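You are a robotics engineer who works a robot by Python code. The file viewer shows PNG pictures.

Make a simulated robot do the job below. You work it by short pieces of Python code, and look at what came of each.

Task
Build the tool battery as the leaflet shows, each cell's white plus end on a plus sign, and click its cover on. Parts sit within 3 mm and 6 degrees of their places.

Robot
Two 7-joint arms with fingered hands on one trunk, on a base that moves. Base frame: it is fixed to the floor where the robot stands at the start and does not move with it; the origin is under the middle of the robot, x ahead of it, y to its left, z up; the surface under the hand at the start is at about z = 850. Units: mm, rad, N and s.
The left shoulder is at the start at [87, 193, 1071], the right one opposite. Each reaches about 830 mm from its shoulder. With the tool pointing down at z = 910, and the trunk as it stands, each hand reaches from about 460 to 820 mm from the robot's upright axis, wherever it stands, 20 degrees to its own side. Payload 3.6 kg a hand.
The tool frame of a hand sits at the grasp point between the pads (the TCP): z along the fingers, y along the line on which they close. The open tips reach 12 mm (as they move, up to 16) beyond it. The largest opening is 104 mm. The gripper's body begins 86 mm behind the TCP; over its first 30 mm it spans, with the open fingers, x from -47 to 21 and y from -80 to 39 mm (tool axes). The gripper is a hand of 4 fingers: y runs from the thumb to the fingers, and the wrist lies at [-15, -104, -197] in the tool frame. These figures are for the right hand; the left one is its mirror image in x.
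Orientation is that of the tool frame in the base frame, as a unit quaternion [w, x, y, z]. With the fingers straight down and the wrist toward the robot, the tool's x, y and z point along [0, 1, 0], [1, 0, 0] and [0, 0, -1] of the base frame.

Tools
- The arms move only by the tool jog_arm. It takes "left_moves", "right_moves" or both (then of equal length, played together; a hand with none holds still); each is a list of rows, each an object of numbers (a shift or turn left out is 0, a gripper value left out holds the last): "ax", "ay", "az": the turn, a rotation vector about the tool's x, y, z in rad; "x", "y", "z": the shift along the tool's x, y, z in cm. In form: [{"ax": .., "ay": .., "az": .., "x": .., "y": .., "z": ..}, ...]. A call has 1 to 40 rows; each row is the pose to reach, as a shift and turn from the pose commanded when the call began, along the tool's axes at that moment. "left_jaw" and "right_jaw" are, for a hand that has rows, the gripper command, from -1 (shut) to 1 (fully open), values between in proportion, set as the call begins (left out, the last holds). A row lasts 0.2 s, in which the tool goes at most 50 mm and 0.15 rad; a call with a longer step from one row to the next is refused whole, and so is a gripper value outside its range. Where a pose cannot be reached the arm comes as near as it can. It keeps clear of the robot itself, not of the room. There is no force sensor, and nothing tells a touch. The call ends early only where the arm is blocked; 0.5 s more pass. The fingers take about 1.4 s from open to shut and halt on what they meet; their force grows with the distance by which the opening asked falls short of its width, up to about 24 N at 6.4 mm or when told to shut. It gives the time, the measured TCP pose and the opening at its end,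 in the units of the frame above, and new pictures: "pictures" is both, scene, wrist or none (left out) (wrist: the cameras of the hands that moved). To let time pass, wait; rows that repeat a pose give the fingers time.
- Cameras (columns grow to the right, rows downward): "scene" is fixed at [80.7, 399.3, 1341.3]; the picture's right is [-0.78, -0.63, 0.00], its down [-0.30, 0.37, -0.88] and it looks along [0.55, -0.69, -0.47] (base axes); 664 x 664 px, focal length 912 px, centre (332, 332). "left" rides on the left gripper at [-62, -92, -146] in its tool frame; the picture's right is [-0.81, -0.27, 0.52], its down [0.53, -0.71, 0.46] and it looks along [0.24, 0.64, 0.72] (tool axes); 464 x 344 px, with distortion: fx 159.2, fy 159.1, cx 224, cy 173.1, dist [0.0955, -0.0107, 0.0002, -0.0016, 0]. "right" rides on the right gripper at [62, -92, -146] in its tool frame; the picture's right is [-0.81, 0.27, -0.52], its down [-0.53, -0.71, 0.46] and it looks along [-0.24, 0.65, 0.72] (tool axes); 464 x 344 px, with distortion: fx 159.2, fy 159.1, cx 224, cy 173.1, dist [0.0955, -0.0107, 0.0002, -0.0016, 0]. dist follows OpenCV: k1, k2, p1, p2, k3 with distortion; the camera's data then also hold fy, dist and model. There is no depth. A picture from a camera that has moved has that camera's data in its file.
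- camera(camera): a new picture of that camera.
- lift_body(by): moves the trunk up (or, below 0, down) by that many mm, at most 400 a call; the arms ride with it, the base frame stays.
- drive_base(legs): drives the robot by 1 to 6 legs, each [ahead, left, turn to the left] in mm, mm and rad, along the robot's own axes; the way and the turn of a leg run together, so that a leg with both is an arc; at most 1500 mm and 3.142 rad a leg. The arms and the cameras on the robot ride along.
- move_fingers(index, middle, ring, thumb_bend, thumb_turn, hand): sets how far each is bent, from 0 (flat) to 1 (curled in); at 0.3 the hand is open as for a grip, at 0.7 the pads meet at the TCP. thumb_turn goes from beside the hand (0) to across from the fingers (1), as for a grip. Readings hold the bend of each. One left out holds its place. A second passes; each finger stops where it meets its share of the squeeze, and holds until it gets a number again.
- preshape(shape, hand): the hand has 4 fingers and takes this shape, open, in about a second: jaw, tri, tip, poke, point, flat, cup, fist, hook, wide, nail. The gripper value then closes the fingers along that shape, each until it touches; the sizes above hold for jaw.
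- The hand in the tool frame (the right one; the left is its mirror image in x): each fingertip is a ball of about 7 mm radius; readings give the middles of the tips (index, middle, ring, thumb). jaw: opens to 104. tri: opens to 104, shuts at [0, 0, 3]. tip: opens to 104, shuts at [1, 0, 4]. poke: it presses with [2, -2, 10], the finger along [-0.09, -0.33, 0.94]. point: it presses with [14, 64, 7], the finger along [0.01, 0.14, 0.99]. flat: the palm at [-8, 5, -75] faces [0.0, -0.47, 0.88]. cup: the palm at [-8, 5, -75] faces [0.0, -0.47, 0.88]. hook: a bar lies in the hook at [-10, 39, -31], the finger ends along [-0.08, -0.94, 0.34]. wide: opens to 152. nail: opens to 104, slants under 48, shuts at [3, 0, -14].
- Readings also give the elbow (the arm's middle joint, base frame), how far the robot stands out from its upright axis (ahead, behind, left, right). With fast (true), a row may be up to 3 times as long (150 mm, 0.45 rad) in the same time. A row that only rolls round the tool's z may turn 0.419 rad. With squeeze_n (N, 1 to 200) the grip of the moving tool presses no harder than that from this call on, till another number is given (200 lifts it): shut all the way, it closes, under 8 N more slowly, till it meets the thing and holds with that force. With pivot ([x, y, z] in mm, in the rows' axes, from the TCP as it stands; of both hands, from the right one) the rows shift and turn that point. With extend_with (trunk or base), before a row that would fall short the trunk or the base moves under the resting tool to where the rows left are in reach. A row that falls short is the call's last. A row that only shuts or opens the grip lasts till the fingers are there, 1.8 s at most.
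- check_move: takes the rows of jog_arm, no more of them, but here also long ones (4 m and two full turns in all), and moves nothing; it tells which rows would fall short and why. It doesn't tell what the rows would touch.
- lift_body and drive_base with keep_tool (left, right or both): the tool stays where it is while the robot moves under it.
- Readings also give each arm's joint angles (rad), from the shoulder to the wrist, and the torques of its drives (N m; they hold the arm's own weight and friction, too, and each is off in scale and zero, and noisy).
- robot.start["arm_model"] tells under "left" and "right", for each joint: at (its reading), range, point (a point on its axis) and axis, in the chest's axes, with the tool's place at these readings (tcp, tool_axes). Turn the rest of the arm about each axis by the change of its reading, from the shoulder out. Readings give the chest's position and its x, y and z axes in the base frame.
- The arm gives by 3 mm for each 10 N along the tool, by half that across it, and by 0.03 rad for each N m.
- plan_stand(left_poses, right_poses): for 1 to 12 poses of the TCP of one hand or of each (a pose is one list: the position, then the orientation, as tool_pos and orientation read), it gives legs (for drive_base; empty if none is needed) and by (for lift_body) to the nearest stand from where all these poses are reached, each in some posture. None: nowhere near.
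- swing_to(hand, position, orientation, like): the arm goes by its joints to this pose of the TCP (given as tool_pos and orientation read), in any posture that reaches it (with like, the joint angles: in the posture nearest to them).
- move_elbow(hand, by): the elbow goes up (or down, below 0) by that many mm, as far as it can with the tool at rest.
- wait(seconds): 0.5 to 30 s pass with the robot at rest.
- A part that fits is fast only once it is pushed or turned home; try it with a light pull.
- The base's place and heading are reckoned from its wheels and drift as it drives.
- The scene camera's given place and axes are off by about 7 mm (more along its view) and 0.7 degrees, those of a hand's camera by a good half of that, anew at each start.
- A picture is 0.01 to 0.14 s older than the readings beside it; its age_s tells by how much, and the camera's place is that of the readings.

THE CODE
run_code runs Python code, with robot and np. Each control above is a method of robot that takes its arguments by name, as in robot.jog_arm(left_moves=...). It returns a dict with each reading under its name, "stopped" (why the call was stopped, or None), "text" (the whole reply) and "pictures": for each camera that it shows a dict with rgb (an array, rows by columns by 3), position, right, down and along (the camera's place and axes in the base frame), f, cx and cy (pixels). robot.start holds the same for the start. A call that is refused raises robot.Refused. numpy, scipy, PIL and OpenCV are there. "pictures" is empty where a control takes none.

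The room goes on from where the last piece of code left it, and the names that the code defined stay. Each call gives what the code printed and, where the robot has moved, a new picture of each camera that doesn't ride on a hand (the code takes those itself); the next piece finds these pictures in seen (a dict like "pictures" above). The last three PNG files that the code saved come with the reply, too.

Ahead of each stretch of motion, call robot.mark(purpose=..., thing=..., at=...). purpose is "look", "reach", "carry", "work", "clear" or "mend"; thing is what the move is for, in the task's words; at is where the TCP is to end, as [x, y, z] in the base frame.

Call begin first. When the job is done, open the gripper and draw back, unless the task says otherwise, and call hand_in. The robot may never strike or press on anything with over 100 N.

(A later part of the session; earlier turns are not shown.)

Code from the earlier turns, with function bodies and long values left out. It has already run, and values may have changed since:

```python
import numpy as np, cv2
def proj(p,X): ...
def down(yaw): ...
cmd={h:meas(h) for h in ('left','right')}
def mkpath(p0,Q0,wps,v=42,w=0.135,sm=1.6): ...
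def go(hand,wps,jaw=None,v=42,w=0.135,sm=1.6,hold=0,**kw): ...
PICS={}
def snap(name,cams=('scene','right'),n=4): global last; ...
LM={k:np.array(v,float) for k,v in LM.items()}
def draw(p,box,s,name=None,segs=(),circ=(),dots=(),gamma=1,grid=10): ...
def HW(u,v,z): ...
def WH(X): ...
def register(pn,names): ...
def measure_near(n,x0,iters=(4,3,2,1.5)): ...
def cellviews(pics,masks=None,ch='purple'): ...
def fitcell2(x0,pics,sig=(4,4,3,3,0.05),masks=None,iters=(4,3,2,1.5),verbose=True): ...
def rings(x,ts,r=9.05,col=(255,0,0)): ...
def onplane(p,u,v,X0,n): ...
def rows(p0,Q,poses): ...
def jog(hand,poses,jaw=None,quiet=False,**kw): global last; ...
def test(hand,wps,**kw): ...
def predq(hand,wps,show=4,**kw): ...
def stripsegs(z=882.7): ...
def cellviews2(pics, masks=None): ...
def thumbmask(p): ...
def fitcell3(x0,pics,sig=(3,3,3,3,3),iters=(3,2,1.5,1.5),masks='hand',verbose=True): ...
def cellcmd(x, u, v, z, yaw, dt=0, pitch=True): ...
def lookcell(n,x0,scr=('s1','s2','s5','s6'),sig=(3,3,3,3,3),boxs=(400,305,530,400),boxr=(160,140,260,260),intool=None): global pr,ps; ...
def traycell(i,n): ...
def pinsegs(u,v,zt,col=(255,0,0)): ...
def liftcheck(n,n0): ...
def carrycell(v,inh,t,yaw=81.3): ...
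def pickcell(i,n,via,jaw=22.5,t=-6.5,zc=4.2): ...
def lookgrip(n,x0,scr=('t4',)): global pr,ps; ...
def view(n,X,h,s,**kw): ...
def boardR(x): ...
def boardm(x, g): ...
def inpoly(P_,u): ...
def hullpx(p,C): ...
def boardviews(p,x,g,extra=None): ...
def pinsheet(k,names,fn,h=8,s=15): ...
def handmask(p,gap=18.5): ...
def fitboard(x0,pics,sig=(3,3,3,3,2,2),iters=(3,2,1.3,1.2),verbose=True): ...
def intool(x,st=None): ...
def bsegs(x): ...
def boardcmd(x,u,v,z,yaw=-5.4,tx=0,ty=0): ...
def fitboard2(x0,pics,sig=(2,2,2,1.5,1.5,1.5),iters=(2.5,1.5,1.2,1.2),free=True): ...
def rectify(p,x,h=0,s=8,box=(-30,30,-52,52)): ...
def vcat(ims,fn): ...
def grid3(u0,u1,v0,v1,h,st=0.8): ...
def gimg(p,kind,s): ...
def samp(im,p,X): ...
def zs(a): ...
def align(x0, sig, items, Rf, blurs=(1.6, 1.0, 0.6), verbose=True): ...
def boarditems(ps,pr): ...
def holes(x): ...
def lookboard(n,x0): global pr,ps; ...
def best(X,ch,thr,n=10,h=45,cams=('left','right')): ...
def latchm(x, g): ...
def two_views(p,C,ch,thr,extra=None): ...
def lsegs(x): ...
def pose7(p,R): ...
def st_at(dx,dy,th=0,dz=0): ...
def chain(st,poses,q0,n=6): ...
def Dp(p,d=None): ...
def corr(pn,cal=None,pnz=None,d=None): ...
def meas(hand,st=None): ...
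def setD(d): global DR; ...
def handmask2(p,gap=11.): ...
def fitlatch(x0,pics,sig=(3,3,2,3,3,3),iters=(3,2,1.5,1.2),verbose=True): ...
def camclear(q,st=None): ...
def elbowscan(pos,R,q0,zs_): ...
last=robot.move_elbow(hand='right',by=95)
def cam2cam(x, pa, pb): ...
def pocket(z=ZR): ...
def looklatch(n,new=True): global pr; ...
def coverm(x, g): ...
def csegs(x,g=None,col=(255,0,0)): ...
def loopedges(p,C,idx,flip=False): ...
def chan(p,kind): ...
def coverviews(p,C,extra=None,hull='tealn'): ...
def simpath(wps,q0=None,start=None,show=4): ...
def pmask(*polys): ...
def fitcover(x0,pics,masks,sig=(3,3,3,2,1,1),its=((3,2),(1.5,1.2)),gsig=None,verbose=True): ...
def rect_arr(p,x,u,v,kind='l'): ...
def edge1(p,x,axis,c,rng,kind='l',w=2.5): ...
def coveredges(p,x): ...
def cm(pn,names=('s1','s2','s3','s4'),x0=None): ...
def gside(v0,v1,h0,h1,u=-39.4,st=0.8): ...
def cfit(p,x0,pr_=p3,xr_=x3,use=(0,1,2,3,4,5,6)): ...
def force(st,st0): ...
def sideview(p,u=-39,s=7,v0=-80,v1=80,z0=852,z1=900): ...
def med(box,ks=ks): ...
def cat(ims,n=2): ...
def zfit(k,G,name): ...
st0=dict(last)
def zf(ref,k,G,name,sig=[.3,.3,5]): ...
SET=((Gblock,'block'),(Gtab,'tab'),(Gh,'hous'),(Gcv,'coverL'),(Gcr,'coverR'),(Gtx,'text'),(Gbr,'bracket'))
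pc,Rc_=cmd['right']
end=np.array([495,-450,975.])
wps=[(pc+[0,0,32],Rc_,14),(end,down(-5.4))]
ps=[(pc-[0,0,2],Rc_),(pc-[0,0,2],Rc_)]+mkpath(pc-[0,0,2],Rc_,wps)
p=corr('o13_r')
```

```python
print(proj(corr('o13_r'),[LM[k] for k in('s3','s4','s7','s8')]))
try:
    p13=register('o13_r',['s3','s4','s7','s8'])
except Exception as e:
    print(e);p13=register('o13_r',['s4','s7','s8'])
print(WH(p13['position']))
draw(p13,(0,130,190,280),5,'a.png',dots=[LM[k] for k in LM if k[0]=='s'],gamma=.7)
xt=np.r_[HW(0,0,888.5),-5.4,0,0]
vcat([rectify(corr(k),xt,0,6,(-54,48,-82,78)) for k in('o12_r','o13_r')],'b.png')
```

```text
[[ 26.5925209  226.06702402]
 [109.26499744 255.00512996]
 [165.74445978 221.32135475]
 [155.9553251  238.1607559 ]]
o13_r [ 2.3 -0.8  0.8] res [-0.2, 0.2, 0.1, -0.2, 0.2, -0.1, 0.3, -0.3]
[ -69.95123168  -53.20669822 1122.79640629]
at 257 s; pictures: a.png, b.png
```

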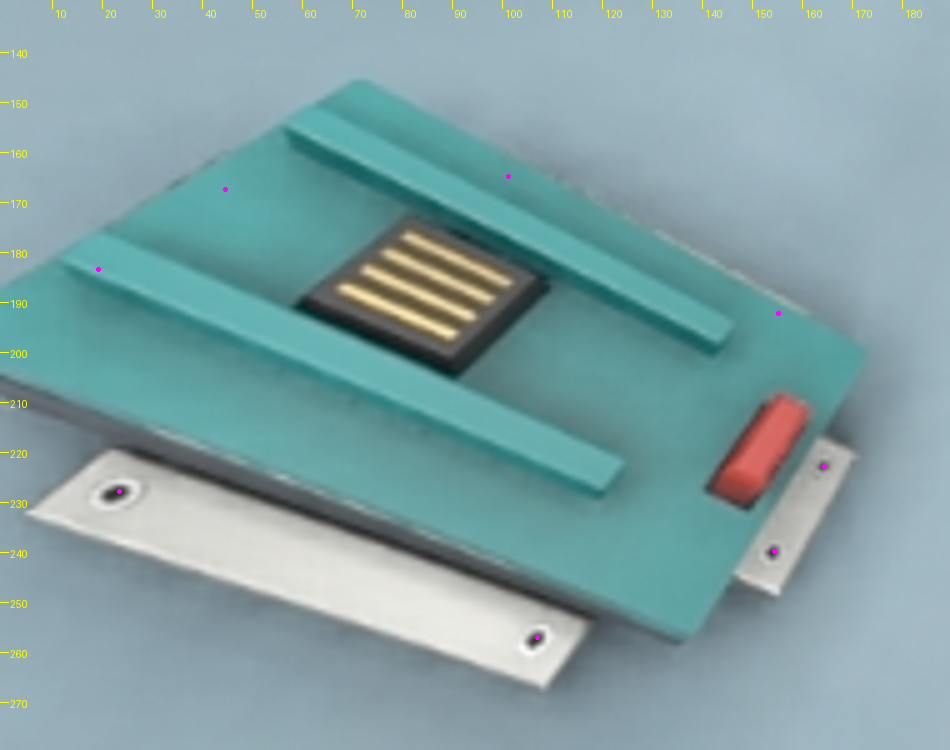

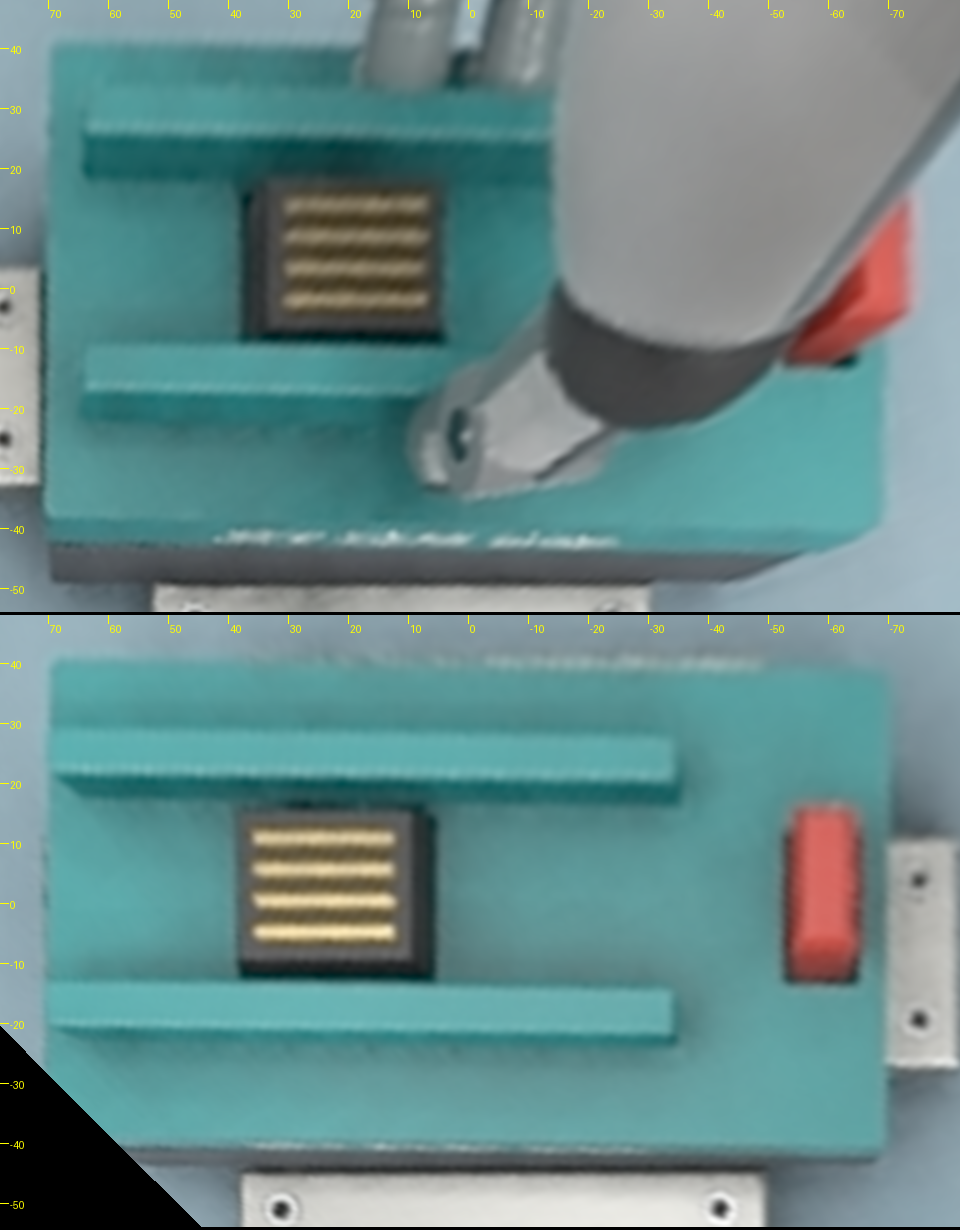

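```python
pa,pb=corr('o12_r'),corr('o13_r')
E={}
for n,ax,c,r in(('right','v',-69.5,(-32,-20)),('left','v',70,(20,36)),('farL','u',40.5,(50,66)),('slotR','v',-65,(-12.5,-11))):
    e=[edge1(q_,xt,ax,c,r) for q_ in(pa,pb)]
    i=0 if ax=='u' else 1;C=[WH(q_['position']) for q_ in(pa,pb)]
    k=[(C_[i]-e_)/(C_[2]-888.5) for C_,e_ in zip(C,e)]
    dz=(e[1]-e[0])/(k[0]-k[1]);print(n,e,'z',round(888.5+dz,2),'at',round(e[0]+k[0]*dz,2))
print('far',[edge1(pb,xt,'u',40,r) for r in((50,66),(-66,-54))],'right',[edge1(pb,xt,'v',-69.5,r) for r in((-38,-30),(18,36))])
draw(pb,(0,0,464,344),2,'a.png',gamma=.8,grid=0)
print(last['left_tool_pos'],last['left_grip_width'],last['right_tool_pos'],last['right_grip_width'])
```

```text
right [-69.17, -72.12] z 884.61 at -72.43
left [69.98, 69.99] z 888.52 at 69.98
farL [40.94, 40.66] z 889.3 at 40.28
slotR [-64.88, -65.19] z 888.09 at -65.21
far [40.66, 41.25] right [-69.62, -70.21]
[629.9, 437.2, 1021.7] 43.9 [506.2, -447.2, 971.8] 96.6
at 257 s; pictures: a.png
```

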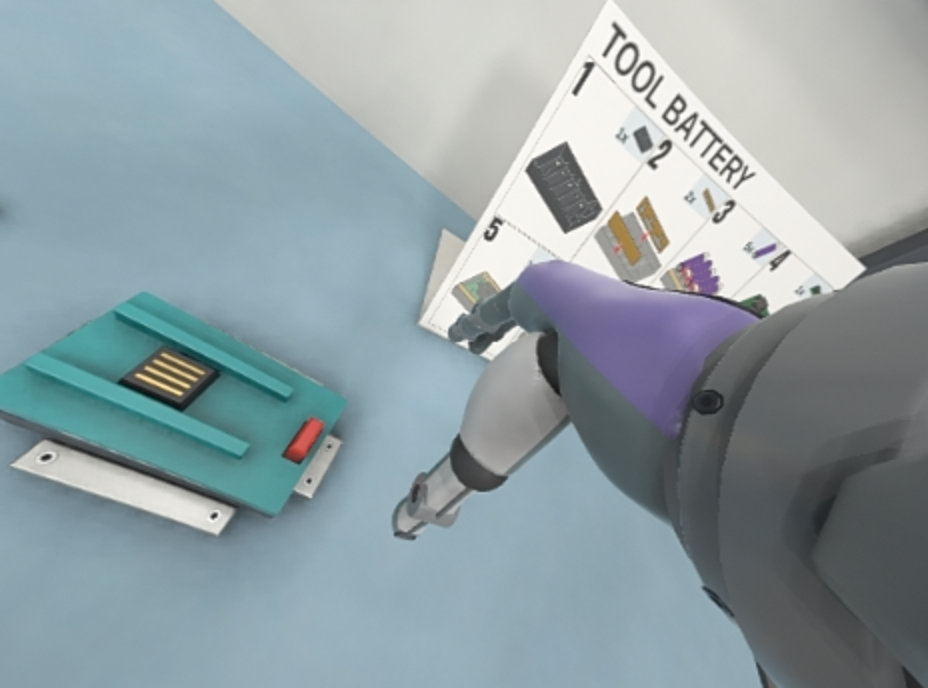

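Request:
hand_in()

```text
Handed in.
```

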